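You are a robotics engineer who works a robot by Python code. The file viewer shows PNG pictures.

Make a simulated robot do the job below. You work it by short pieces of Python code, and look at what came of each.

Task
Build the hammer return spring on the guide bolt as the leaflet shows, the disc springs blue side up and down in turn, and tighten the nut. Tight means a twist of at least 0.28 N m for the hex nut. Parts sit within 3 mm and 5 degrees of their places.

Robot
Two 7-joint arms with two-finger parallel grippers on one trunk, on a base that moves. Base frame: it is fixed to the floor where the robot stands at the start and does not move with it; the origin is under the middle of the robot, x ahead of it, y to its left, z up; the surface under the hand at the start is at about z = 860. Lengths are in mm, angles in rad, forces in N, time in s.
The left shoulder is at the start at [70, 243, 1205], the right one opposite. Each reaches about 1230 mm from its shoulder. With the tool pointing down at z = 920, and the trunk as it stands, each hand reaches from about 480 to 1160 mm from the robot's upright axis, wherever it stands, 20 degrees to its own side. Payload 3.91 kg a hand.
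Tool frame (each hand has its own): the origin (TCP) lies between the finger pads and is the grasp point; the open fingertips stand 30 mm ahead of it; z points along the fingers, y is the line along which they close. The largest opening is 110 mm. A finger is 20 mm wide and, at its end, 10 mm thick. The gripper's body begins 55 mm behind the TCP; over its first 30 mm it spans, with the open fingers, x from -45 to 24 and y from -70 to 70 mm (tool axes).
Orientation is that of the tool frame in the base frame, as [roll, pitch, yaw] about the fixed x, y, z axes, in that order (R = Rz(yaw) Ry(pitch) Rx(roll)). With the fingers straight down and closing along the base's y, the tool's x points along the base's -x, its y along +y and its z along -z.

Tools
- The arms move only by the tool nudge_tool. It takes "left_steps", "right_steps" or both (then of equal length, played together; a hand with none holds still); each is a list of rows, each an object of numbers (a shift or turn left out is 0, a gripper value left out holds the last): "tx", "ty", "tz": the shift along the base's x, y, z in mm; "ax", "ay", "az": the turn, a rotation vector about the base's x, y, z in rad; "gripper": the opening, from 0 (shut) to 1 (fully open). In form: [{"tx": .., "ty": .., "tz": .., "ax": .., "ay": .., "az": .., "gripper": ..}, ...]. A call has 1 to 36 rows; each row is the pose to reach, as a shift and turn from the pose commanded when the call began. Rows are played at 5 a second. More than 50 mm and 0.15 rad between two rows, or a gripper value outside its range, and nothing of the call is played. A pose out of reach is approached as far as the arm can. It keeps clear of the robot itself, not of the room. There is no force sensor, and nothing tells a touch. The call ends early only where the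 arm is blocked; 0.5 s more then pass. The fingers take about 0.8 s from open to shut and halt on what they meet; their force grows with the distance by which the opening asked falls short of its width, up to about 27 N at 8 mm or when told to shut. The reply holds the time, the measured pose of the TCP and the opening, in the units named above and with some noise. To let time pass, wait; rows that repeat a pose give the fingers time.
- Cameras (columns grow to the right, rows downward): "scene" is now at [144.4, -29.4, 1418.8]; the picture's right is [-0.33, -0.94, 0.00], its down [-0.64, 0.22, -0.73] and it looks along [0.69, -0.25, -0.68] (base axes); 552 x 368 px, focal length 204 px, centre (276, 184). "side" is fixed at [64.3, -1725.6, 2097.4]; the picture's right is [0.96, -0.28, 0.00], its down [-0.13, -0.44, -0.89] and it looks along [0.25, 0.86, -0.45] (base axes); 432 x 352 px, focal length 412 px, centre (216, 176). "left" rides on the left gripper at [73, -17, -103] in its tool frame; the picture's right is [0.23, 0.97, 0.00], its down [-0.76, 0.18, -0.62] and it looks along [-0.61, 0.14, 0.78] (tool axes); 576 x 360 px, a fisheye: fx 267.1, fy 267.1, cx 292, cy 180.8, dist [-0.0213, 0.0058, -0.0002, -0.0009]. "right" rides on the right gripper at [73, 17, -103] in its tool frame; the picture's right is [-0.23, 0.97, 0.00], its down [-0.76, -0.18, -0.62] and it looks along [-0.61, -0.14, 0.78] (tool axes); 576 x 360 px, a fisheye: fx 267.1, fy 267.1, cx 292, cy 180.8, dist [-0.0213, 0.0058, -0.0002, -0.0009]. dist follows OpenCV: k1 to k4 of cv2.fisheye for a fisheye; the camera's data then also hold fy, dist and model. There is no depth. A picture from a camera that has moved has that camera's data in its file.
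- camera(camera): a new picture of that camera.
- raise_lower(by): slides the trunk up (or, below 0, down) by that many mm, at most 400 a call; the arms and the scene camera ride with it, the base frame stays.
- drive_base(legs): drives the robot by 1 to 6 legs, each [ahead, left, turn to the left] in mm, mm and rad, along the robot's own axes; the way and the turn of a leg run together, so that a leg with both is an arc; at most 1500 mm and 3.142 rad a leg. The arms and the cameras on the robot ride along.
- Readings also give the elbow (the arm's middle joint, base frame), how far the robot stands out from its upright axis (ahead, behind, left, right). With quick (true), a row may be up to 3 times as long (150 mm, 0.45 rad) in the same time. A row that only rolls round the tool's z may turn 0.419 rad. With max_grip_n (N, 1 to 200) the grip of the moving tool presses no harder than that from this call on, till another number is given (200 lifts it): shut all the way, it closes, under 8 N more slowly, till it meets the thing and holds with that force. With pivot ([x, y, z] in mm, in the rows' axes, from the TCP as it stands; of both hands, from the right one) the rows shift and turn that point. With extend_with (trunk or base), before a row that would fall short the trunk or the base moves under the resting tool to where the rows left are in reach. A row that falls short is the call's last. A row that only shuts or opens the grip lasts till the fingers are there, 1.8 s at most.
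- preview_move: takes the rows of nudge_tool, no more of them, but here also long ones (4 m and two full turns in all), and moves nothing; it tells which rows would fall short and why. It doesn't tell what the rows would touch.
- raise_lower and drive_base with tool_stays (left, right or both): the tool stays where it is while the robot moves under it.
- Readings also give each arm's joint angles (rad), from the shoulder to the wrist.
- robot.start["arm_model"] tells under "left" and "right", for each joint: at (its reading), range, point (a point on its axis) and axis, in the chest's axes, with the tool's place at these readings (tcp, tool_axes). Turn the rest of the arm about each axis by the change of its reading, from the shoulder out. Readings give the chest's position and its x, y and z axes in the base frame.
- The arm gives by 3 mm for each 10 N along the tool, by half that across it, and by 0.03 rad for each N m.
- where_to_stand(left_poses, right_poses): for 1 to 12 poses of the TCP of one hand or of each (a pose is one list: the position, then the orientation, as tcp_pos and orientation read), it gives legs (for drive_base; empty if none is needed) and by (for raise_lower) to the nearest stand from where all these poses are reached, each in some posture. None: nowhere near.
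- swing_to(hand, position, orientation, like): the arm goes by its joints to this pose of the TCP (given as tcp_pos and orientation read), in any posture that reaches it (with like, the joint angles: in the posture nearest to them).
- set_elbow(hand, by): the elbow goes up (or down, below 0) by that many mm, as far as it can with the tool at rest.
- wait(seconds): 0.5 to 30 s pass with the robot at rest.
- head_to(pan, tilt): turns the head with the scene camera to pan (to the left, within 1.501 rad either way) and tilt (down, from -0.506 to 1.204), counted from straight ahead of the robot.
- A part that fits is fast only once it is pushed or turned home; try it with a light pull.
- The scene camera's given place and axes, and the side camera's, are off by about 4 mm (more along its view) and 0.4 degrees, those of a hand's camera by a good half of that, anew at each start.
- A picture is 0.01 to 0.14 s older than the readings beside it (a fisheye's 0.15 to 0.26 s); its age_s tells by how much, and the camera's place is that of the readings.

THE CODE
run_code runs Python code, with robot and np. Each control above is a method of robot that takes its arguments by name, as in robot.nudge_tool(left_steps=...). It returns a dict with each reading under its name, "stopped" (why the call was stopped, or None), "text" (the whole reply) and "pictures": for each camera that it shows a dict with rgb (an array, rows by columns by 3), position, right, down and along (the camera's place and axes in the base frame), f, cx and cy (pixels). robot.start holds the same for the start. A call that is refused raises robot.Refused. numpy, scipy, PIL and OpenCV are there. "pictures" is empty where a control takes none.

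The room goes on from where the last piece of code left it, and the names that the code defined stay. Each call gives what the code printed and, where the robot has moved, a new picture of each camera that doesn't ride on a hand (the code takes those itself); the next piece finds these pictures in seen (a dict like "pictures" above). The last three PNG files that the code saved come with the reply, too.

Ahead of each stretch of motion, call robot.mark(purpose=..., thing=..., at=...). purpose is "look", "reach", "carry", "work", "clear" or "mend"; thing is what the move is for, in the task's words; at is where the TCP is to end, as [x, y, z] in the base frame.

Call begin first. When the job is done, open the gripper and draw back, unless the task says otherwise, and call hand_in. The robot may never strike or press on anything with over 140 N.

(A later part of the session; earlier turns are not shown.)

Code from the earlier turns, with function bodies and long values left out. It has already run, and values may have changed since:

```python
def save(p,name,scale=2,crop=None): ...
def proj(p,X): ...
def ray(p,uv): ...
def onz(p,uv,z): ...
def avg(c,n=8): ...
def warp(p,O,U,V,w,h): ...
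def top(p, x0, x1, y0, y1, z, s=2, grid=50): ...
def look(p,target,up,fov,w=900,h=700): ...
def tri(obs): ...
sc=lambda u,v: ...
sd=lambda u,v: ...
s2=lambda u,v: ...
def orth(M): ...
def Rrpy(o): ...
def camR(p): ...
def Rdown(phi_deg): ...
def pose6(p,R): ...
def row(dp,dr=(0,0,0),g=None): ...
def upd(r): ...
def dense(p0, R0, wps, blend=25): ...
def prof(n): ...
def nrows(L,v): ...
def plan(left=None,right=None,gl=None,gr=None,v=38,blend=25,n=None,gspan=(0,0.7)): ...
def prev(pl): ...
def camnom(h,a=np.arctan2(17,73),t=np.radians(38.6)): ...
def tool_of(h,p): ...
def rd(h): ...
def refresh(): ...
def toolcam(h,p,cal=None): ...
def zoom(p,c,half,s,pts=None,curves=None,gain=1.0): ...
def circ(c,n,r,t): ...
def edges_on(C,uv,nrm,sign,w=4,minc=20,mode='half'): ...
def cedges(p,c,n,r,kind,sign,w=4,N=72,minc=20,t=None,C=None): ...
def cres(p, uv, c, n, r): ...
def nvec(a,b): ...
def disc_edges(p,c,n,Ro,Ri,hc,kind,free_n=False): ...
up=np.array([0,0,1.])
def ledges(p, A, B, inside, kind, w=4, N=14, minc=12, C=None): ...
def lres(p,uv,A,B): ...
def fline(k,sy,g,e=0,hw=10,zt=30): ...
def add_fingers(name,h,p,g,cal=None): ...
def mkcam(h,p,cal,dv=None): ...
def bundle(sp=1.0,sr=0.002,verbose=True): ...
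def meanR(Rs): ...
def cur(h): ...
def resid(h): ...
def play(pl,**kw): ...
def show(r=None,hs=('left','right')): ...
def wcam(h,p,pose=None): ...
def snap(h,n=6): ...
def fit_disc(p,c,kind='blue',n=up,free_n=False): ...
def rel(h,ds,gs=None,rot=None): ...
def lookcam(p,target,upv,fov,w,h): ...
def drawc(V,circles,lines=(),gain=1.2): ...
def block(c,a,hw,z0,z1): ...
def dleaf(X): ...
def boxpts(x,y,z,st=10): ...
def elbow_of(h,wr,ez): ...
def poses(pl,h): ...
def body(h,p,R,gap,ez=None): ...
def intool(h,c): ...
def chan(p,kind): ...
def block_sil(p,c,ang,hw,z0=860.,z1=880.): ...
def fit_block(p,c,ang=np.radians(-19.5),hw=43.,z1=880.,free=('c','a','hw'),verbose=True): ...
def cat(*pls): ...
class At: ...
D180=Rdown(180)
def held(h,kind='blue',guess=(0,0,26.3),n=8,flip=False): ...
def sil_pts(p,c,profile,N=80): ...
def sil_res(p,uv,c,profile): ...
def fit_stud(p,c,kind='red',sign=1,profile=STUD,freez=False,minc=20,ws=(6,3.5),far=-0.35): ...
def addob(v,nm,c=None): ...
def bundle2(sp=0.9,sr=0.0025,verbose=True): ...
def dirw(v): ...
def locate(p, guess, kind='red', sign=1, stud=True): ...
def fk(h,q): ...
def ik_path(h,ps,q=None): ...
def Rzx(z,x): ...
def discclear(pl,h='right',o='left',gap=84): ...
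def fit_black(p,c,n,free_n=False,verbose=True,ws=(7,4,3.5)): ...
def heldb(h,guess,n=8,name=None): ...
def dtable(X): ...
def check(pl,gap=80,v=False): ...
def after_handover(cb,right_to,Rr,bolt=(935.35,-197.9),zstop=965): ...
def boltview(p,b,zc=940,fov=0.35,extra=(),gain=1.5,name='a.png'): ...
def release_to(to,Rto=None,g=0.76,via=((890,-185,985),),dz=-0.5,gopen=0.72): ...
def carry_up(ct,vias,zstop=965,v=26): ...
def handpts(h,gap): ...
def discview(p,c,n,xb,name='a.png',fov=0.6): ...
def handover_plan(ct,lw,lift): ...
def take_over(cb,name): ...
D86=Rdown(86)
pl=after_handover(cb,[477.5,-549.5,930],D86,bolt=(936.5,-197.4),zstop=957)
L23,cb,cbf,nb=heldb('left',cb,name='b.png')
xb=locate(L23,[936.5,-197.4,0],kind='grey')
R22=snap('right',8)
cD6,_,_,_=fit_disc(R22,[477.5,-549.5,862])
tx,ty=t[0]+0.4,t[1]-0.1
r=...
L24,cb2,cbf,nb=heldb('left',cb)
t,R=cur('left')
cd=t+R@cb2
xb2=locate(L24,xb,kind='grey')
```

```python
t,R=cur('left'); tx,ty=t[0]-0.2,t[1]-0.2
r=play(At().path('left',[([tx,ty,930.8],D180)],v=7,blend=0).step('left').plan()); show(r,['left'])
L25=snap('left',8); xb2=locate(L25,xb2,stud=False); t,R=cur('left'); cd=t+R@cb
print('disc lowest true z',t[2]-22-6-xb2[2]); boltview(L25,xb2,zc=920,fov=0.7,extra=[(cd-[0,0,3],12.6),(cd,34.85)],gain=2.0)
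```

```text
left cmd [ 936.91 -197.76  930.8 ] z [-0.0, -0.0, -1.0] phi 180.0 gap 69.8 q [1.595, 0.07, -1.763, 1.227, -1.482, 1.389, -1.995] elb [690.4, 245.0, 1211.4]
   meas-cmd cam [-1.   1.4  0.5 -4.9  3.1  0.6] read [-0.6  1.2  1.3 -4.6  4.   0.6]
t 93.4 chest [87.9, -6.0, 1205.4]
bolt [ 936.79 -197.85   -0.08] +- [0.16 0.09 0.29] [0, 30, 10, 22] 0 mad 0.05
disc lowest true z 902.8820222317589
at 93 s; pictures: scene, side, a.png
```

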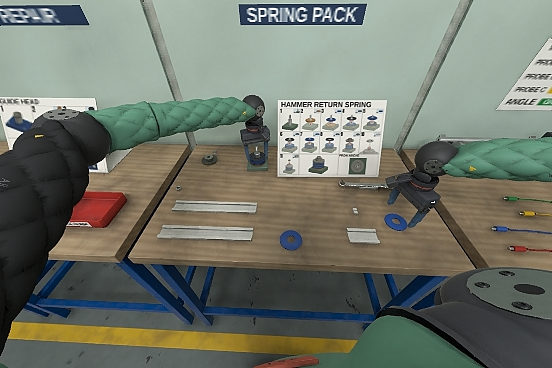

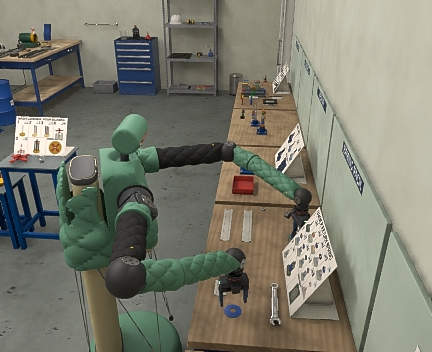

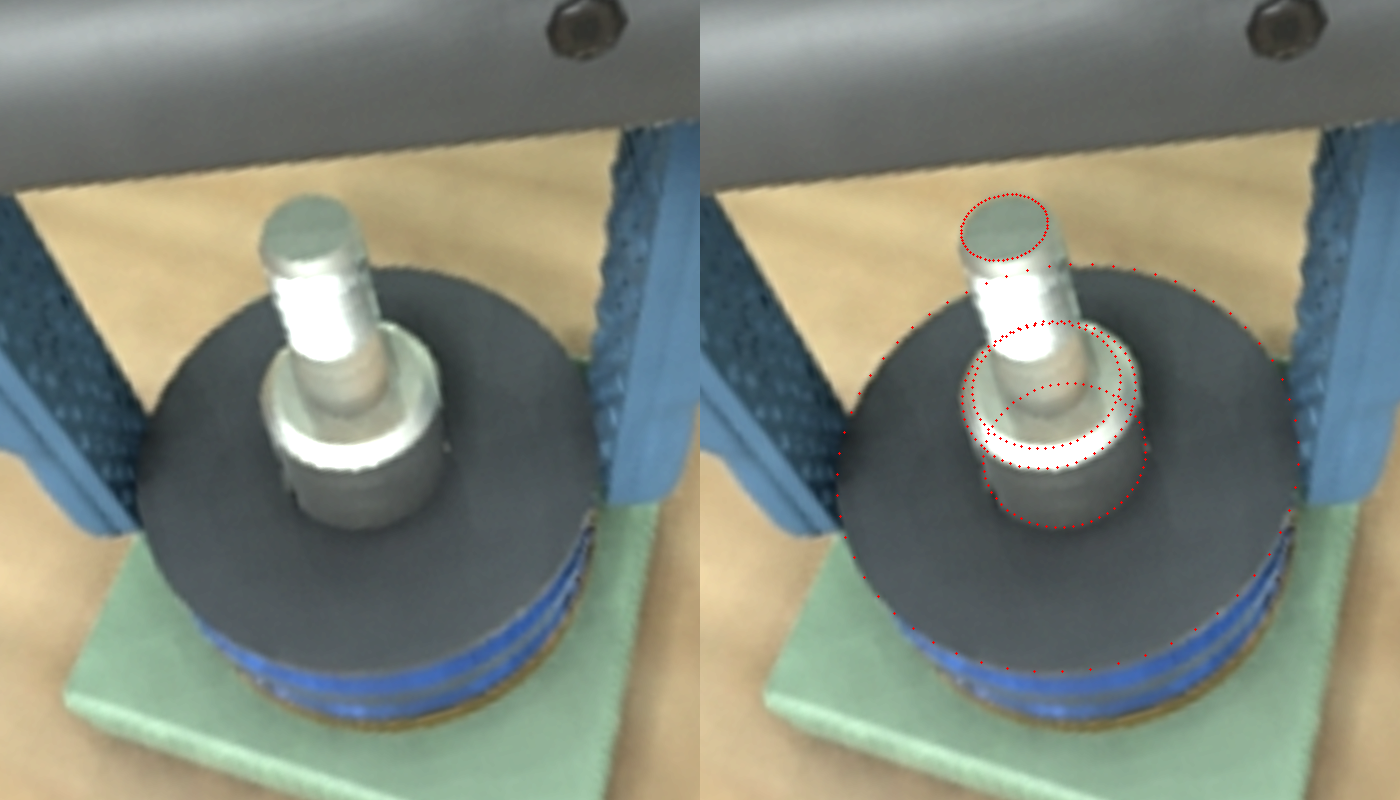

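```python
pl=release_to([530.5,-192.5,925],via=((880,-186,988),(620,-190,968)),dz=0).plan(); check(pl,84); pv=robot.preview_move(**pl)['text']; print(pv)
if 'every row' in pv:
    robot.mark(purpose='reach',thing='fifth disc spring',at=[530.5,-192.5,888])
    r=play(pl); show(r,['left'])
    L26=snap('left',8); cD4,_,_,_=fit_disc(L26,[530.5,-192.5,862]); save(L26,'a.png',2)
    R22=snap('right',8); cD6,_,_,_=fit_disc(R22,cD6)
    S=avg('scene',8); save(S,'b.png',10,(225,130,300,185))
```

```text
clear L leaf hand/arm 21/54 wall 100 table hand/arm 35/210 | R leaf 176/280 wall 412 table 40/215 | between 193
   left end q [ 1.66  0.12 -1.81  2.12 -1.61  1.33 -1.14] elbow [ 685.  266. 1247.] j7 range -2.0 -1.14 j4 max 2.12
every row is in reach
left cmd [ 530.5 -192.5  925. ] z [0.0, -0.0, -1.0] phi 180.0 gap 83.8 q [1.662, 0.119, -1.813, 2.126, -1.623, 1.321, -1.14] elb [688.2, 270.7, 1241.3]
   meas-cmd cam [-2.8  1.8  0.  -1.4  3.7  0.1] read [-1.9  3.1  1.1 -1.6  4.  -0.6]
t 97.9 chest [87.2, -5.7, 1201.6]
fit blue [ 531.1  -192.58  862.75] n [-0.0, -0.0, 1.0] pts 72 36 rms 0.16
fit blue [ 476.57 -550.4   862.42] n [-0.0, -0.0, 1.0] pts 72 36 rms 0.14
at 98 s; pictures: scene, side, a.png, b.png
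```

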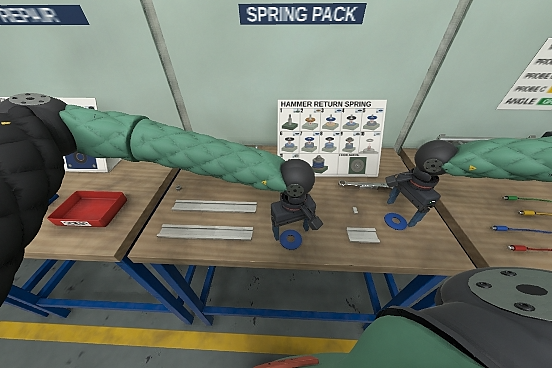

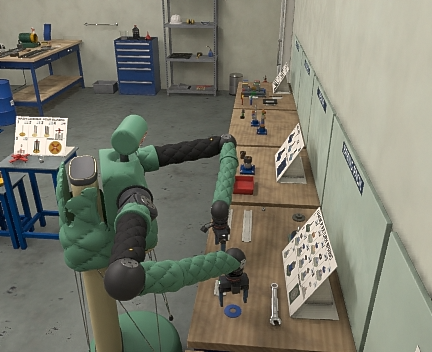

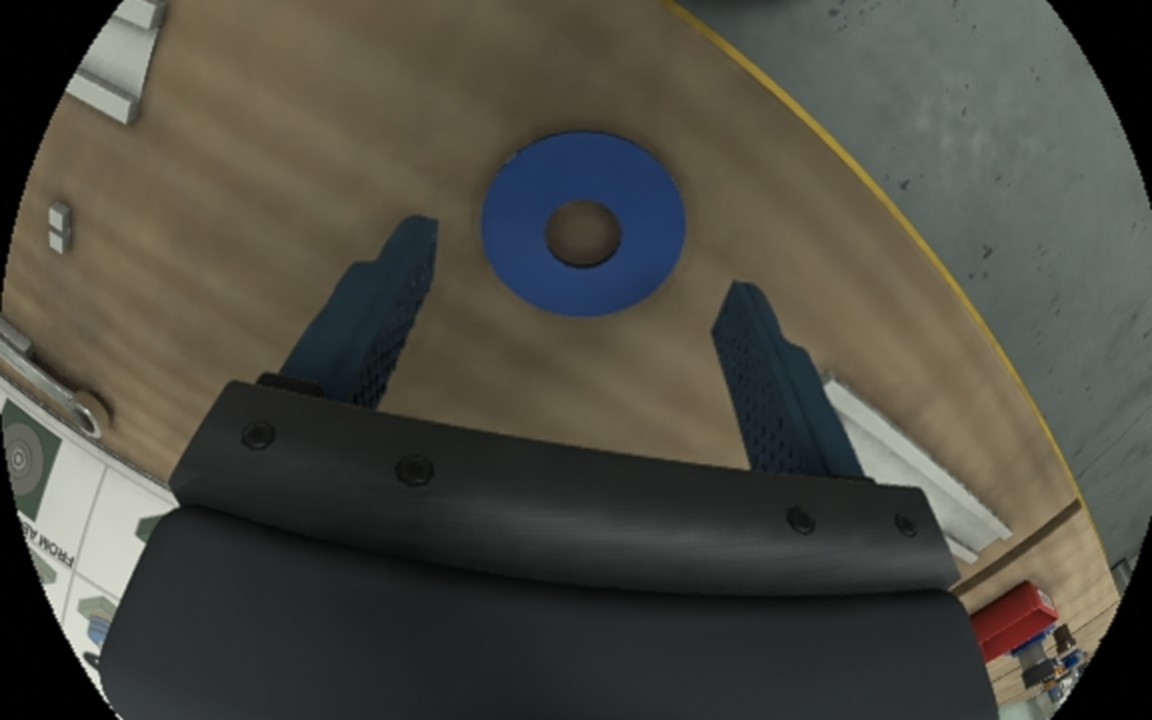

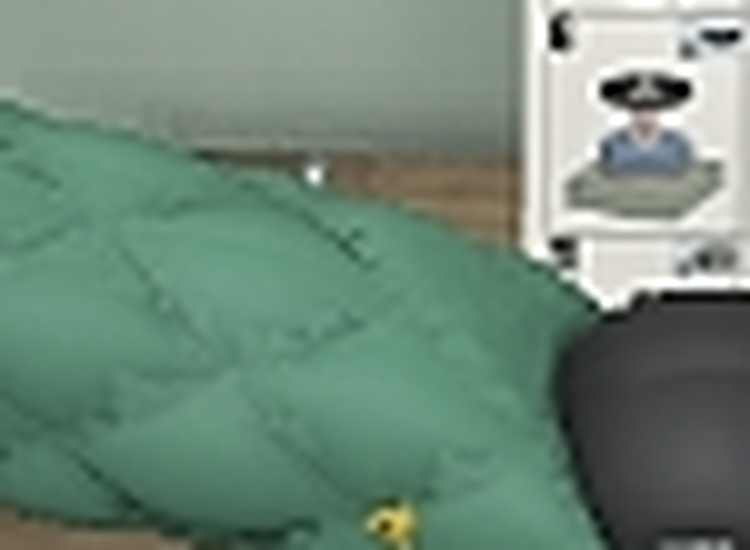

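```python
A=At(); A.path('left',[([cD4[0],cD4[1],897],D180),([cD4[0],cD4[1],cD4[2]+24.2],D180)],g=0.74,v=12,blend=4); A.path('right',[([cD6[0],cD6[1],897],D86),([cD6[0],cD6[1],cD6[2]+24.4],D86)],g=0.74,v=13,blend=4); A.step('right')
pl=A.plan(); check(pl,82)
robot.mark(purpose='reach',thing='fifth disc spring (left hand) and sixth (right hand)',at=[float(cD4[0]),float(cD4[1]),888])
r=play(pl); show(r)
L27,ctl,_,_=held('left',guess=(0,0,26.7)); R23,ctr,_,_=held('right',guess=(0,0,26.8))
if ctl[2]<27.4 and ctr[2]<27.5 and abs(ctl[0])<2.5 and abs(ctr[0])<2.5:
    r=play(At().step('left',(0,0,0.3),g=0.5).step('right',(0,0,0.3),g=0.5).plan(),max_grip_n=12)
    L28,ctl,_,_=held('left',guess=ctl); R24,ctr,_,_=held('right',guess=ctr); show(r)
```

```text
clear L leaf hand/arm 248/319 wall 484 table hand/arm -3/172 | R leaf 168/259 wall 412 table -3/172 | between 194
   left end q [ 1.62  0.11 -1.86  2.11 -1.67  1.3  -1.14] elbow [ 686.  261. 1222.] j7 range -1.14 -1.14 j4 max 2.12
   right end q [ 0.74  1.85 -1.18  2.38 -1.73  1.14 -0.89] elbow [  74. -776. 1296.] j7 range -0.92 -0.89 j4 max 2.4
left cmd [ 531.1  -192.58  886.95] z [0.0, 0.0, -1.0] phi 180.0 gap 81.6 q [1.621, 0.108, -1.857, 2.105, -1.679, 1.302, -1.136] elb [690.5, 267.5, 1221.1]
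   meas-cmd cam [-2.7  0.2  1.5 -0.5  2.2 -0.2] read [-3.4  0.6  2.1 -0.6  2.   0.6]
right cmd [ 476.57 -550.4   886.82] z [0.0, 0.0, -1.0] phi 86.0 gap 81.3 q [0.738, 1.862, -1.176, 2.388, -1.737, 1.129, -0.888] elb [79.0, -768.2, 1301.6]
   meas-cmd cam [-1.5  0.5  3.6 -0.3 -0.1 -1.7] read [-2.8  1.8  3.8  2.  -0.7 -2. ]
t 99.3 chest [86.7, -5.6, 1202.3]
fit blue [ 529.9  -192.16  860.15] n [-0.0, -0.0, 1.0] pts 72 36 rms 0.19
fit blue [ 529.94 -192.14  860.05] n [-0.003, -0.0, 1.0] pts 72 36 rms 0.18
left in tool [ 1.2   0.42 26.8 ] free [ 1.16  0.43 26.89] n [0.003, -0.0, -1.0] gap 81.6
fit blue [ 477.84 -550.55  859.92] n [0.0, -0.0, 1.0] pts 72 36 rms 0.16
fit blue [ 477.86 -550.57  859.89] n [0.006, -0.001, 1.0] pts 72 36 rms 0.15
right in tool [-0.07  1.27 26.9 ] free [-0.08  1.29 26.92] n [-0.0, 0.006, -1.0] gap 81.3
fit blue [ 529.46 -192.75  860.52] n [-0.0, 0.0, 1.0] pts 61 36 rms 0.16
fit blue [ 529.53 -192.71  860.35] n [-0.005, 0.003, 1.0] pts 62 36 rms 0.15
left in tool [ 1.64 -0.18 26.73] free [ 1.57 -0.14 26.9 ] n [0.005, 0.003, -1.0] gap 67.9
fit blue [ 476.64 -550.95  860.31] n [-0.0, 0.0, 1.0] pts 61 36 rms 0.17
fit blue [ 476.63 -550.97  860.28] n [-0.0, 0.001, 1.0] pts 61 36 rms 0.17
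right in tool [-0.55  0.1  26.8 ] free [-0.57  0.1  26.84] n [0.001, -0.0, -1.0] gap 68.0
left cmd [ 531.1  -192.58  887.25] z [0.0, 0.0, -1.0] phi 180.0 gap 67.9 q [1.621, 0.108, -1.857, 2.103, -1.677, 1.302, -1.136] elb [690.5, 267.5, 1221.1]
   meas-cmd cam [-2.3  0.5  1.2  0.1  2.3  0.5] read [-3.   0.9  1.8 -0.6  2.   0.6]
right cmd [ 476.57 -550.4   887.12] z [-0.0, 0.0, -1.0] phi 86.0 gap 68.0 q [0.738, 1.861, -1.175, 2.386, -1.735, 1.131, -0.89] elb [75.5, -771.2, 1299.8]
   meas-cmd cam [ 0.2  1.1  3.4  0.8 -0.5 -2.1] read [-2.1  0.9  2.9  2.  -0.7 -2. ]
t 100.6 chest [87.0, -5.2, 1202.0]
at 101 s; pictures: scene, side
```

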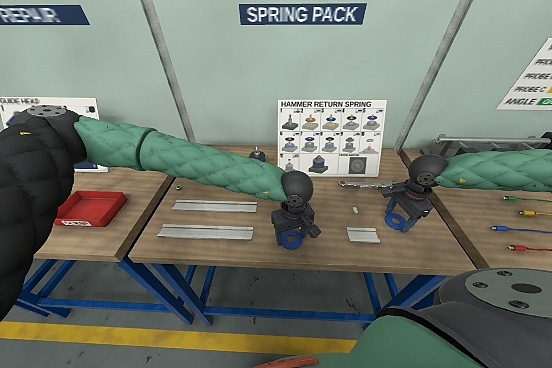

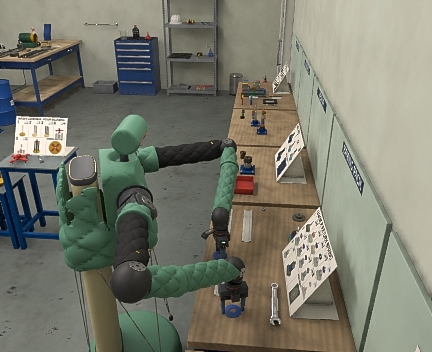

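```python
BL_=np.array([936.5,-197.6])
A=carry_up(ctl,[[570,-192,925],[850,-186,994],[890,-190,1001]],zstop=955.5,v=27); A.step('right',(0,0,1.8)); pl=A.plan(); check(pl,70)
robot.mark(purpose='carry',thing='fifth disc spring, blue side up, onto the guide bolt',at=[938,-197.5,939])
r=play(pl); show(r,['left'])
L29,ctl,_,_=held('left',guess=ctl); t,R=cur('left'); cd=t+R@ctl
xb=locate(L29,[936.7,-197.6,0],kind='red'); print('offset',xb[:2]-cd[:2]); locate(L29,xb,stud=False); boltview(L29,xb,zc=935,extra=[(cd+[0,0,3],12.6)])
```

```text
clear L leaf hand/arm 24/61 wall 99 table hand/arm 4/179 | R leaf 174/260 wall 413 table -1/174 | between 194
   left end q [ 1.62  0.06 -1.76  1.21 -1.45  1.41 -2.01] elbow [ 686.  237. 1227.] j7 range -2.01 -1.15 j4 max 2.1
   right end q [ 0.74  1.86 -1.17  2.38 -1.72  1.14 -0.9 ] elbow [  73. -775. 1300.] j7 range -0.9 -0.9 j4 max 2.38
left cmd [ 938.14 -197.42  955.5 ] z [0.0, 0.0, -1.0] phi 180.0 gap 67.9 q [1.621, 0.073, -1.752, 1.232, -1.471, 1.41, -1.993] elb [691.0, 245.8, 1225.6]
   meas-cmd cam [-1.3  1.1  1.  -0.6 -1.3  0.8] read [-1.5  1.9 -0.8 -1.6 -3.   0.6]
t 105.9 chest [89.0, -6.4, 1205.8]
fit blue [ 936.48 -197.62  928.69] n [-0.0, 0.0, 1.0] pts 64 29 rms 0.24
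fit blue [ 936.56 -197.59  928.5 ] n [-0.006, 0.003, 1.0] pts 64 29 rms 0.23
left in tool [ 1.65 -0.2  26.81] free [ 1.58 -0.16 27.  ] n [0.006, 0.003, -1.0] gap 67.9
bolt [ 935.38 -198.39    0.53] +- [0.16 0.07 0.23] [0, 30, 11, 30] 54 mad 0.16
offset [-1.11 -0.77]
bolt [ 935.45 -198.43    0.11] +- [0.19 0.09 0.35] [0, 30, 11, 30] 0 mad 0.07
at 106 s; pictures: scene, side, a.png
```

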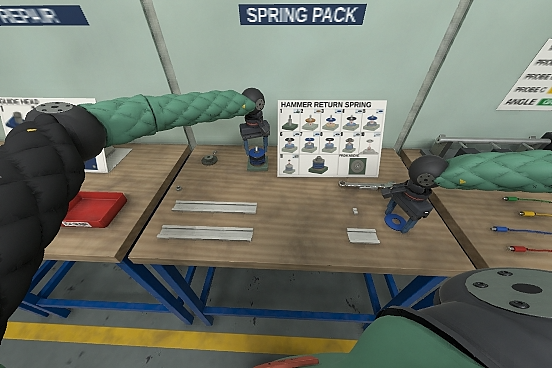

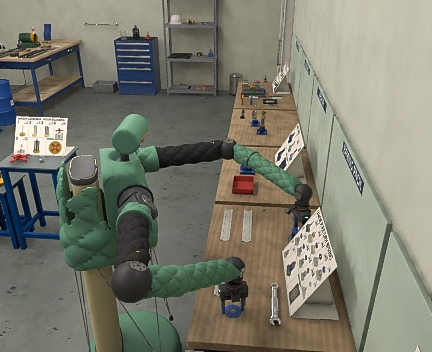

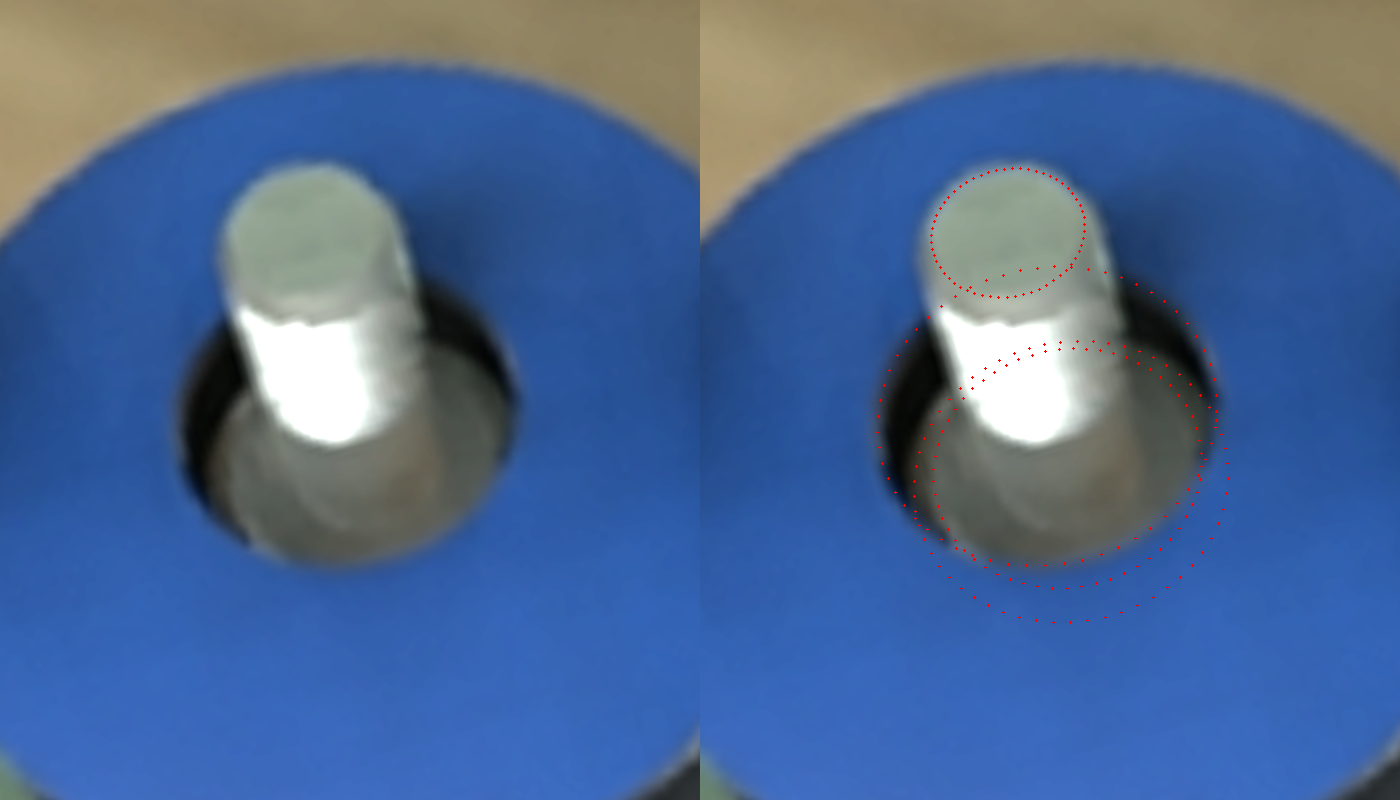

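```python
t,R=cur('left'); tx,ty=t[0]-1.2,t[1]-0.8
r=play(At().put('left',[tx,ty,954],D180).put('left',[tx,ty,951.5],D180).step('left',n=2).plan())
L30,ctl,cf,nf=held('left',guess=ctl); t,R=cur('left'); cd=t+R@ctl
xb=locate(L30,xb,kind='red'); off=xb[:2]-cd[:2]; print('offset',off)
if np.linalg.norm(off)<1.0 and abs(nf[0])<0.04:
    tx,ty=t[:2]+off
    r=play(At().put('left',[tx,ty,950],D180).put('left',[tx,ty,947.5],D180).put('left',[tx,ty,945],D180).step('left').plan()); show(r,['left'])
    L31,ct2,cf,nf=held('left',guess=ctl); xb=locate(L31,xb,stud=False); t,R=cur('left'); cd=t+R@ct2; print('offset',xb[:2]-cd[:2])
    boltview(L31,xb,zc=930,fov=0.6,extra=[(cd+[0,0,3],12.6),(cd,34.8)])
```

```text
fit blue [ 935.29 -198.39  924.73] n [-0.0, 0.0, 1.0] pts 64 27 rms 0.29
fit blue [ 935.44 -198.33  924.34] n [-0.011, 0.002, 1.0] pts 64 27 rms 0.26
left in tool [ 1.64 -0.17 26.77] free [ 1.5  -0.11 27.16] n [0.011, 0.002, -1.0] gap 67.9
bolt [ 936.26 -198.19    0.44] +- [0.15 0.06 0.21] [0, 30, 11, 27] 54 mad 0.14
offset [0.97 0.2 ]
left cmd [ 937.9  -198.02  945.  ] z [0.0, 0.0, -1.0] phi 180.0 gap 67.9 q [1.611, 0.07, -1.758, 1.232, -1.478, 1.403, -1.99] elb [690.9, 243.1, 1219.0]
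   meas-cmd cam [-2.   0.9 -1.6  0.5 -2.6  2.3] read [-2.5  0.4 -0.1 -0.6 -2.   0.6]
t 107.7 chest [89.0, -6.4, 1205.8]
fit blue [ 936.27 -198.21  918.12] n [-0.0, 0.0, 1.0] pts 60 25 rms 0.40
fit blue [ 936.39 -198.13  917.79] n [-0.011, 0.003, 1.0] pts 60 25 rms 0.38
left in tool [ 1.63 -0.19 26.88] free [ 1.51 -0.1  27.21] n [0.011, 0.003, -1.0] gap 67.9
bolt [ 937.1  -197.91   -0.43] +- [0.17 0.1  0.33] [0, 30, 11, 26] 0 mad 0.06
offset [0.83 0.3 ]
at 108 s; pictures: scene, side, a.png
```

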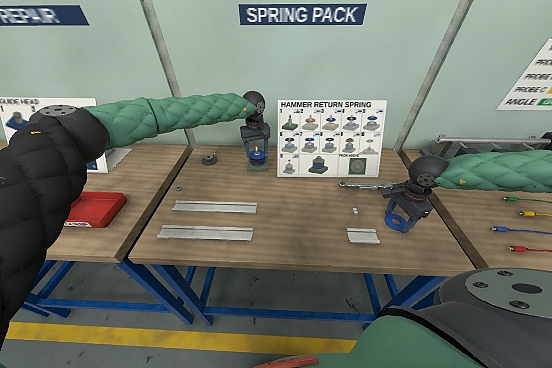

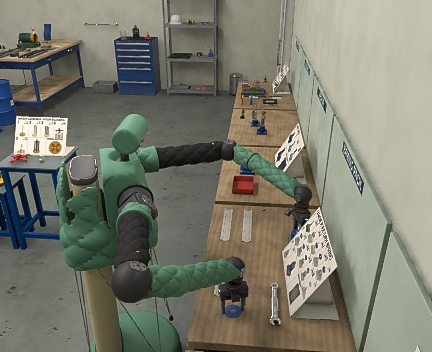

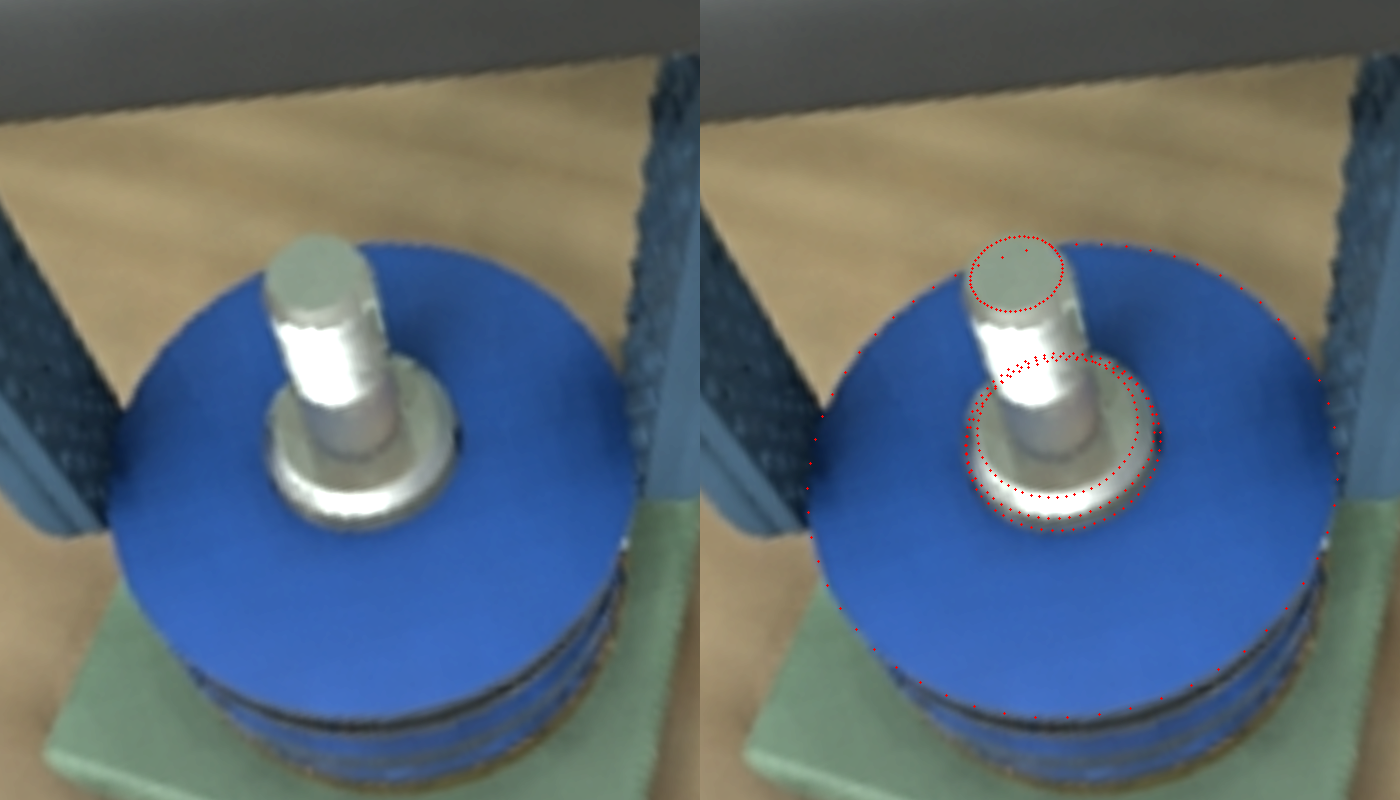

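```python
t,R=cur('left')
A=At().step('left',(0.2,0.1,-3)).step('left',(0.1,0,-2.8)).step('left').step('left',g=0.66).step('left',g=0.72).step('left',g=0.76)
A.hold('right',6); tr,Rr=cur('right')
A.path('left',[(t+[-8,0,26],R)],n=4); A.path('right',[(tr+[0,2,15],Rr)],n=4); A.step('left'); pl=A.plan(); check(pl,84)
r=play(pl); show(r)
L32=snap('left',8); xb=locate(L32,[936.7,-197.8,0],stud=False); c,n,_,_=fit_disc(L32,[xb[0],xb[1],912+xb[2]],free_n=True); print('rim top true z',c[2]-xb[2]); save(L32,'a.png',2)
R25,ctr,cf,nf=held('right',guess=ctr)
```

```text
clear L leaf hand/arm 21/56 wall 99 table hand/arm 49/224 | R leaf 167/260 wall 413 table -1/174 | between 356
   left end q [ 1.64  0.08 -1.74  1.26 -1.45  1.43 -1.98] elbow [ 688.  243. 1238.] j7 range -2.0 -1.98 j4 max 1.26
   right end q [ 0.75  1.87 -1.16  2.4  -1.71  1.16 -0.9 ] elbow [  70. -775. 1306.] j7 range -0.9 -0.89 j4 max 2.4
left cmd [ 929.9  -198.02  971.  ] z [0.0, 0.0, -1.0] phi 180.0 gap 83.0 q [1.642, 0.079, -1.752, 1.262, -1.454, 1.417, -1.974] elb [691.9, 249.0, 1237.6]
   meas-cmd cam [-2.6  0.8  0.4 -0.6 -0.1  0.4] read [-1.9  0.4  1.8 -1.6 -2.   0.6]
right cmd [ 476.57 -548.4   903.92] z [0.0, 0.0, -1.0] phi 86.0 gap 67.9 q [0.752, 1.874, -1.161, 2.398, -1.712, 1.147, -0.894] elb [74.0, -769.2, 1305.6]
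   meas-cmd cam [ 0.1  0.1  0.6  3.7  0.5 -3.3] read [-1.4  0.6  3.   3.1  1.4 -2. ]
t 111.0 chest [88.7, -6.3, 1206.1]
bolt [ 937.11 -197.64    1.51] +- [0.19 0.09 0.32] [10, 30, 17, 27] 0 mad 0.08
fit blue [ 937.12 -197.94  913.72] n [-0.001, -0.002, 1.0] pts 67 19 rms 0.32
rim top true z 912.2142307928872
fit blue [ 476.67 -548.94  877.15] n [-0.0, -0.0, 1.0] pts 62 36 rms 0.16
fit blue [ 476.68 -548.91  877.21] n [-0.002, -0.001, 1.0] pts 62 36 rms 0.16
right in tool [-0.54  0.14 26.77] free [-0.5   0.14 26.7 ] n [-0.001, -0.002, -1.0] gap 67.9
at 111 s; pictures: scene, side, a.png
```

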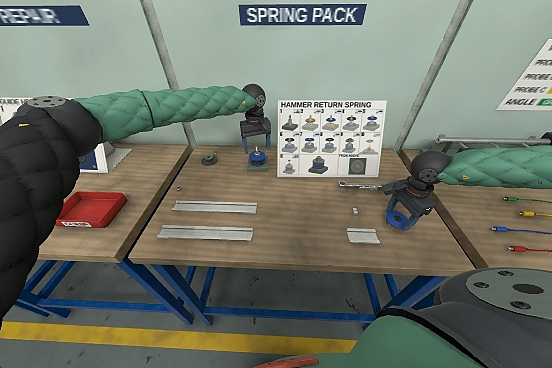

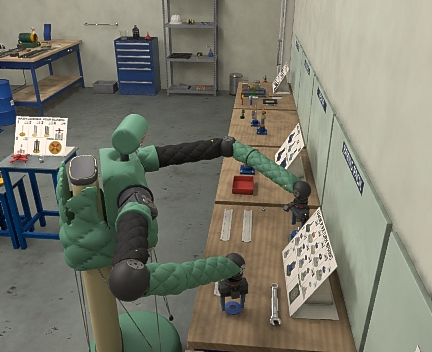

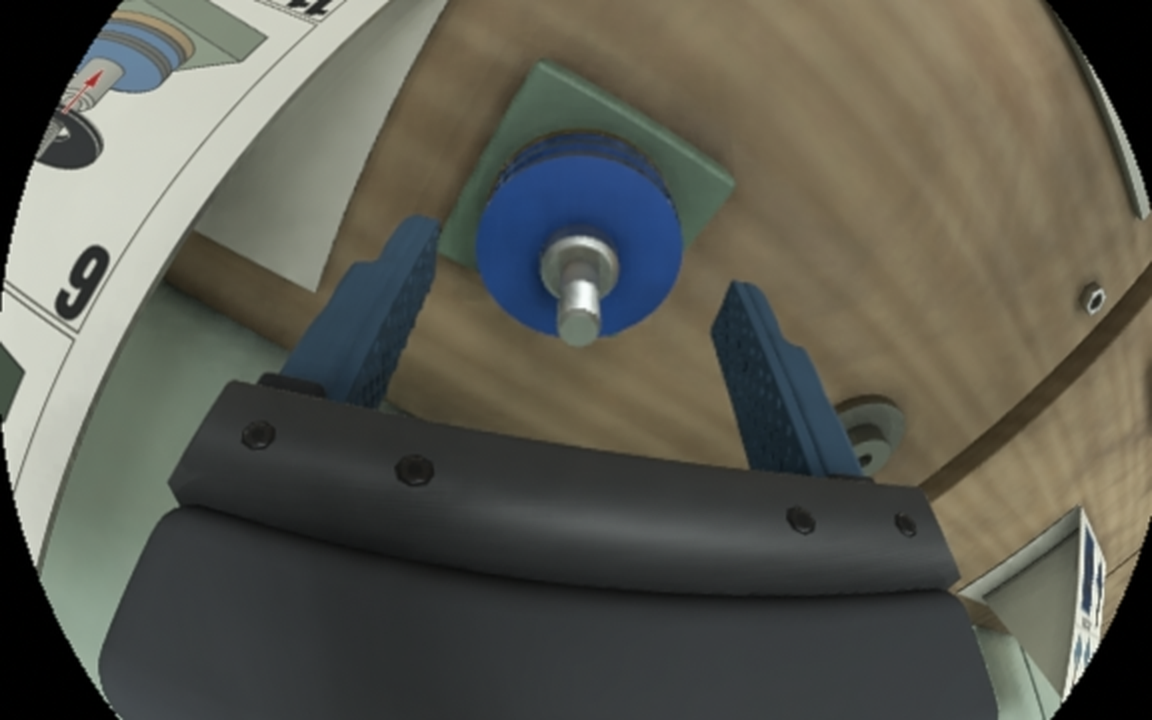

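```python
tl,Rl=cur('left')
pl=handover_plan(ctr,[([885,-180,1000],Rl)],up); o=check(pl,82); print(discclear(pl).min()); pv=robot.preview_move(**pl)['text']; print(pv)
assert 'every row' in pv and o[:,-1].min()>25 and discclear(pl).min()>14
robot.mark(purpose='carry',thing='sixth disc spring, turned over by a hand-over',at=[718,-158,1030])
r=play(pl); show(r)
L33,cb,cbf,nb=heldb('left',(0,0,50.5),name='b.png')
assert abs(cb[2]-50.5)<4 and abs(nb[0])<0.05 and abs(nb[1])<0.05
L34,cb,cbf,nb=take_over(cb,'sixth disc spring')
```

```text
clear L leaf hand/arm 23/74 wall 114 table hand/arm 86/59 | R leaf 94/108 wall 284 table 21/87 | between 47
   left end q [ 0.85  0.65 -1.03  2.03 -0.94  0.55 -2.62] elbow [496. 543. 928.] j7 range -2.62 -1.88 j4 max 2.03
   right end q [ 0.74  1.08 -0.93  2.11 -0.48  0.62 -1.43] elbow [ 351. -710. 1012.] j7 range -1.43 -0.89 j4 max 2.41
24.0
every row is in reach
left cmd [ 723.63  -78.13 1030.  ] z [-0.07, -0.998, 0.0] phi 176.0 gap 85.3 q [0.838, 0.646, -1.028, 2.023, -0.96, 0.559, -2.618] elb [496.4, 542.0, 922.7]
   meas-cmd cam [-1.2  0.3  0.6 -0.5  2.4 -1.6] read [-2.3  1.   0.4  0.5  4.  -1.8]
right cmd [ 718.03 -158.2  1030.54] z [0.07, 0.998, -0.0] phi 38.3 gap 67.9 q [0.716, 1.086, -0.901, 2.108, -0.492, 0.623, -1.435] elb [347.4, -703.3, 1013.9]
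   meas-cmd cam [-0.1  0.1  3.  -3.2  3.3 -6.4] read [-0.5  0.5  1.8 -1.8  0.3 -3.4]
t 115.1 chest [90.2, -1.8, 1206.4]
black [ 720.25 -130.07 1029.26] n [0.07, 0.998, -0.0] 75 31 mad 0.24
black [ 720.28 -129.76 1029.21] n [0.082, 0.997, -0.009] 75 31 mad 0.20
left in tool [-0.26  0.74 52.05] free [-0.26  0.79 51.74] n [-0.012, 0.009, -1.0] gap 85.3
black [ 720.87 -129.38 1030.35] n [0.07, 0.998, -0.0] 73 36 mad 0.26
black [ 720.86 -129.2  1030.31] n [0.077, 0.997, -0.007] 73 36 mad 0.23
left in tool [-0.57 -1.09 21.77] free [-0.55 -1.05 21.59] n [-0.008, 0.007, -1.0] gap 80.1
left cmd [ 721.82 -107.62 1029.26] z [-0.07, -0.998, -0.0] phi 176.0 gap 67.8 q [0.871, 0.607, -1.072, 2.012, -0.995, 0.52, -2.592] elb [513.7, 525.1, 924.9]
   meas-cmd cam [-1.8 -0.3  0.5 -1.6  1.2 -3.1] read [-1.9  0.3  1.4 -0.7  1.1 -2.8]
right cmd [ 718.03 -158.2  1030.54] z [0.07, 0.998, -0.0] phi 38.3 gap 67.6 q [0.721, 1.087, -0.904, 2.11, -0.494, 0.621, -1.426] elb [350.4, -706.7, 1015.1]
   meas-cmd cam [-0.4  0.3  2.7 -5.5  6.  -6.6] read [-0.7  0.7  1.5 -5.9  3.3 -5.4]
t 118.0 chest [89.9, -2.4, 1205.2]
black [ 721.29 -129.06 1029.15] n [0.07, 0.998, -0.0] 66 38 mad 0.32
black [ 721.38 -128.53 1029.01] n [0.093, 0.996, -0.01] 64 38 mad 0.29
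left in tool [-0.97  0.12 21.42] free [-1.02  0.25 20.89] n [-0.023, 0.01, -1.0] gap 67.8
at 118 s; pictures: scene, side, b.png, a.png
```

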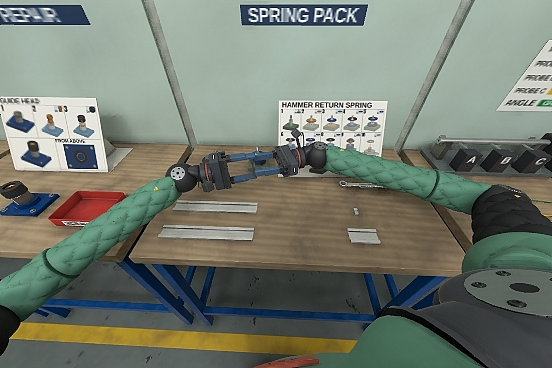

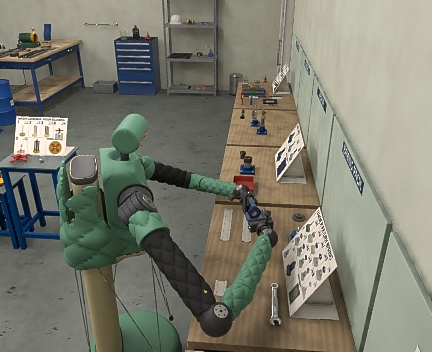

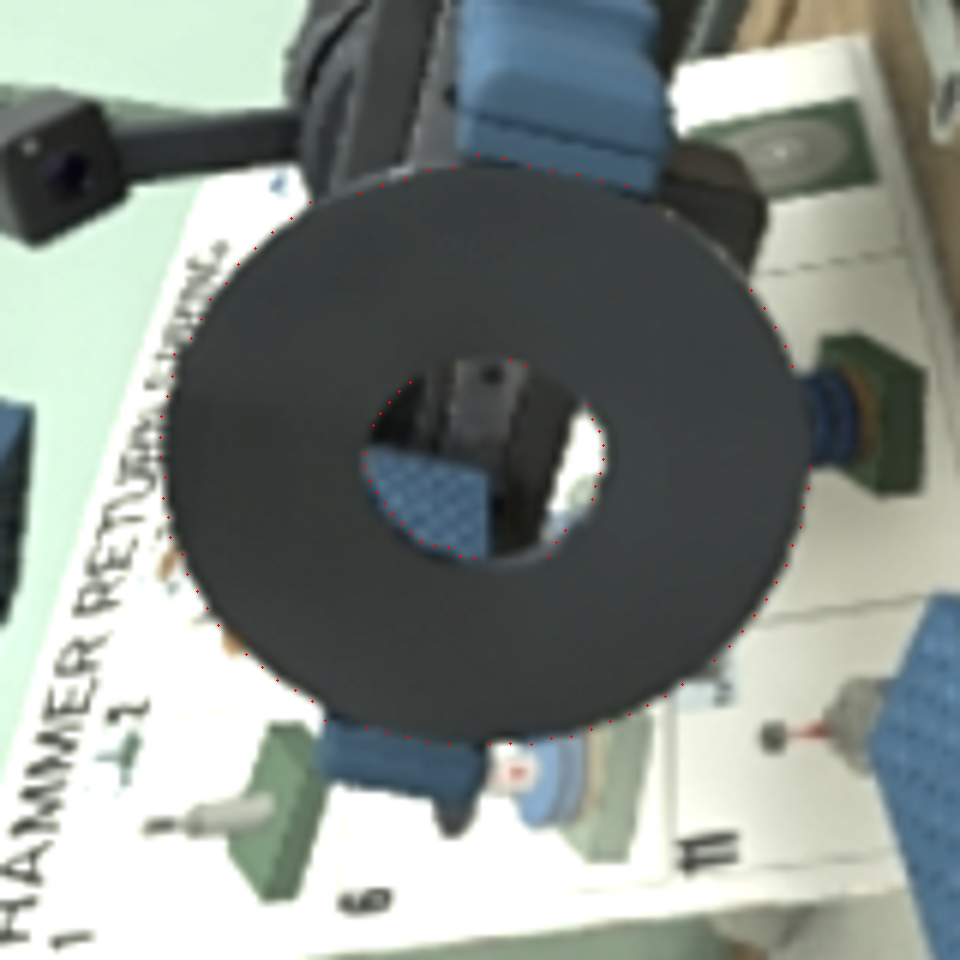

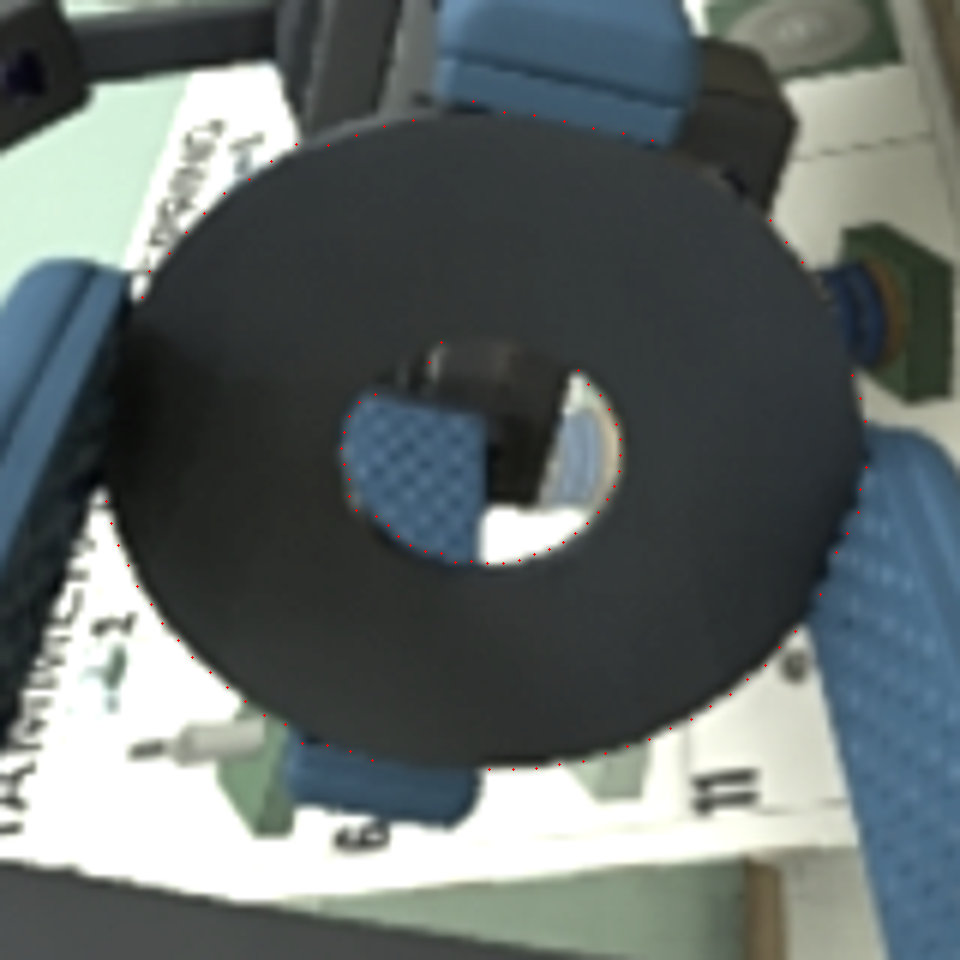

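```python
pl=after_handover(cb,[690,-330,1030],Rdown(150),bolt=(936.7,-197.7),zstop=955.5); o=check(pl,80); pv=robot.preview_move(**pl)['text']; print(pv)
assert 'every row' in pv and o[:,-1].min()>25
robot.mark(purpose='carry',thing='sixth disc spring, blue side down, onto the guide bolt',at=[936,-197.7,942])
r=play(pl); show(r)
L35,cb,cbf,nb=heldb('left',cb,name='b.png'); t,R=cur('left'); cd=t+R@cb
xb=locate(L35,[936.5,-197.4,0],kind='grey'); print('offset',xb[:2]-cd[:2]); locate(L35,xb,stud=False)
boltview(L35,xb,zc=935,extra=[(cd-[0,0,3],12.6),(cd-[0,0,6],12.6)],gain=2.0)
```

```text
clear L leaf hand/arm 23/61 wall 101 table hand/arm 66/51 | R leaf 84/99 wall 236 table 123/86 | between 25
   left end q [ 1.65  0.06 -1.8   1.23 -1.42  1.39 -1.99] elbow [ 688.  237. 1240.] j7 range -2.59 -1.89 j4 max 2.02
   right end q [ 1.24  1.16 -1.14  2.2  -1.6   1.75 -1.61] elbow [ 387. -726. 1141.] j7 range -1.61 -1.38 j4 max 2.2
every row is in reach
left cmd [ 935.73 -197.82  955.5 ] z [0.0, -0.0, -1.0] phi 180.0 gap 67.8 q [1.637, 0.072, -1.782, 1.248, -1.449, 1.388, -1.981] elb [689.5, 245.4, 1238.2]
   meas-cmd cam [-1.7  0.2 -0.7 -2.8 -1.2  0.9] read [-1.2  1.3 -0.4 -1.6 -2.   1.6]
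right cmd [ 690. -330. 1030.] z [0.0, -0.0, -1.0] phi 150.0 gap 84.7 q [1.239, 1.159, -1.14, 2.213, -1.613, 1.747, -1.6] elb [389.5, -722.8, 1142.1]
   meas-cmd cam [-1.   0.1  1.9  1.5  0.8  5.1] read [-1.7  1.2  1.3  0.5  2.   5. ]
t 124.0 chest [90.9, -4.8, 1207.5]
black [ 936.29 -197.84  934.5 ] n [0.0, -0.0, 1.0] 58 31 mad 0.25
black [ 936.03 -198.13  935.14] n [0.015, -0.012, 1.0] 58 31 mad 0.19
left in tool [-0.56 -0.02 21.  ] free [-0.3  -0.32 20.36] n [-0.015, -0.012, -1.0] gap 67.8
bolt [ 937.04 -197.61    1.08] +- [0.16 0.07 0.23] [0, 30, 10, 26] 54 mad 0.14
offset [0.75 0.23]
bolt [ 937.   -197.58    1.21] +- [0.19 0.1  0.38] [0, 30, 10, 26] 0 mad 0.08
at 124 s; pictures: scene, side, b.png, a.png
```

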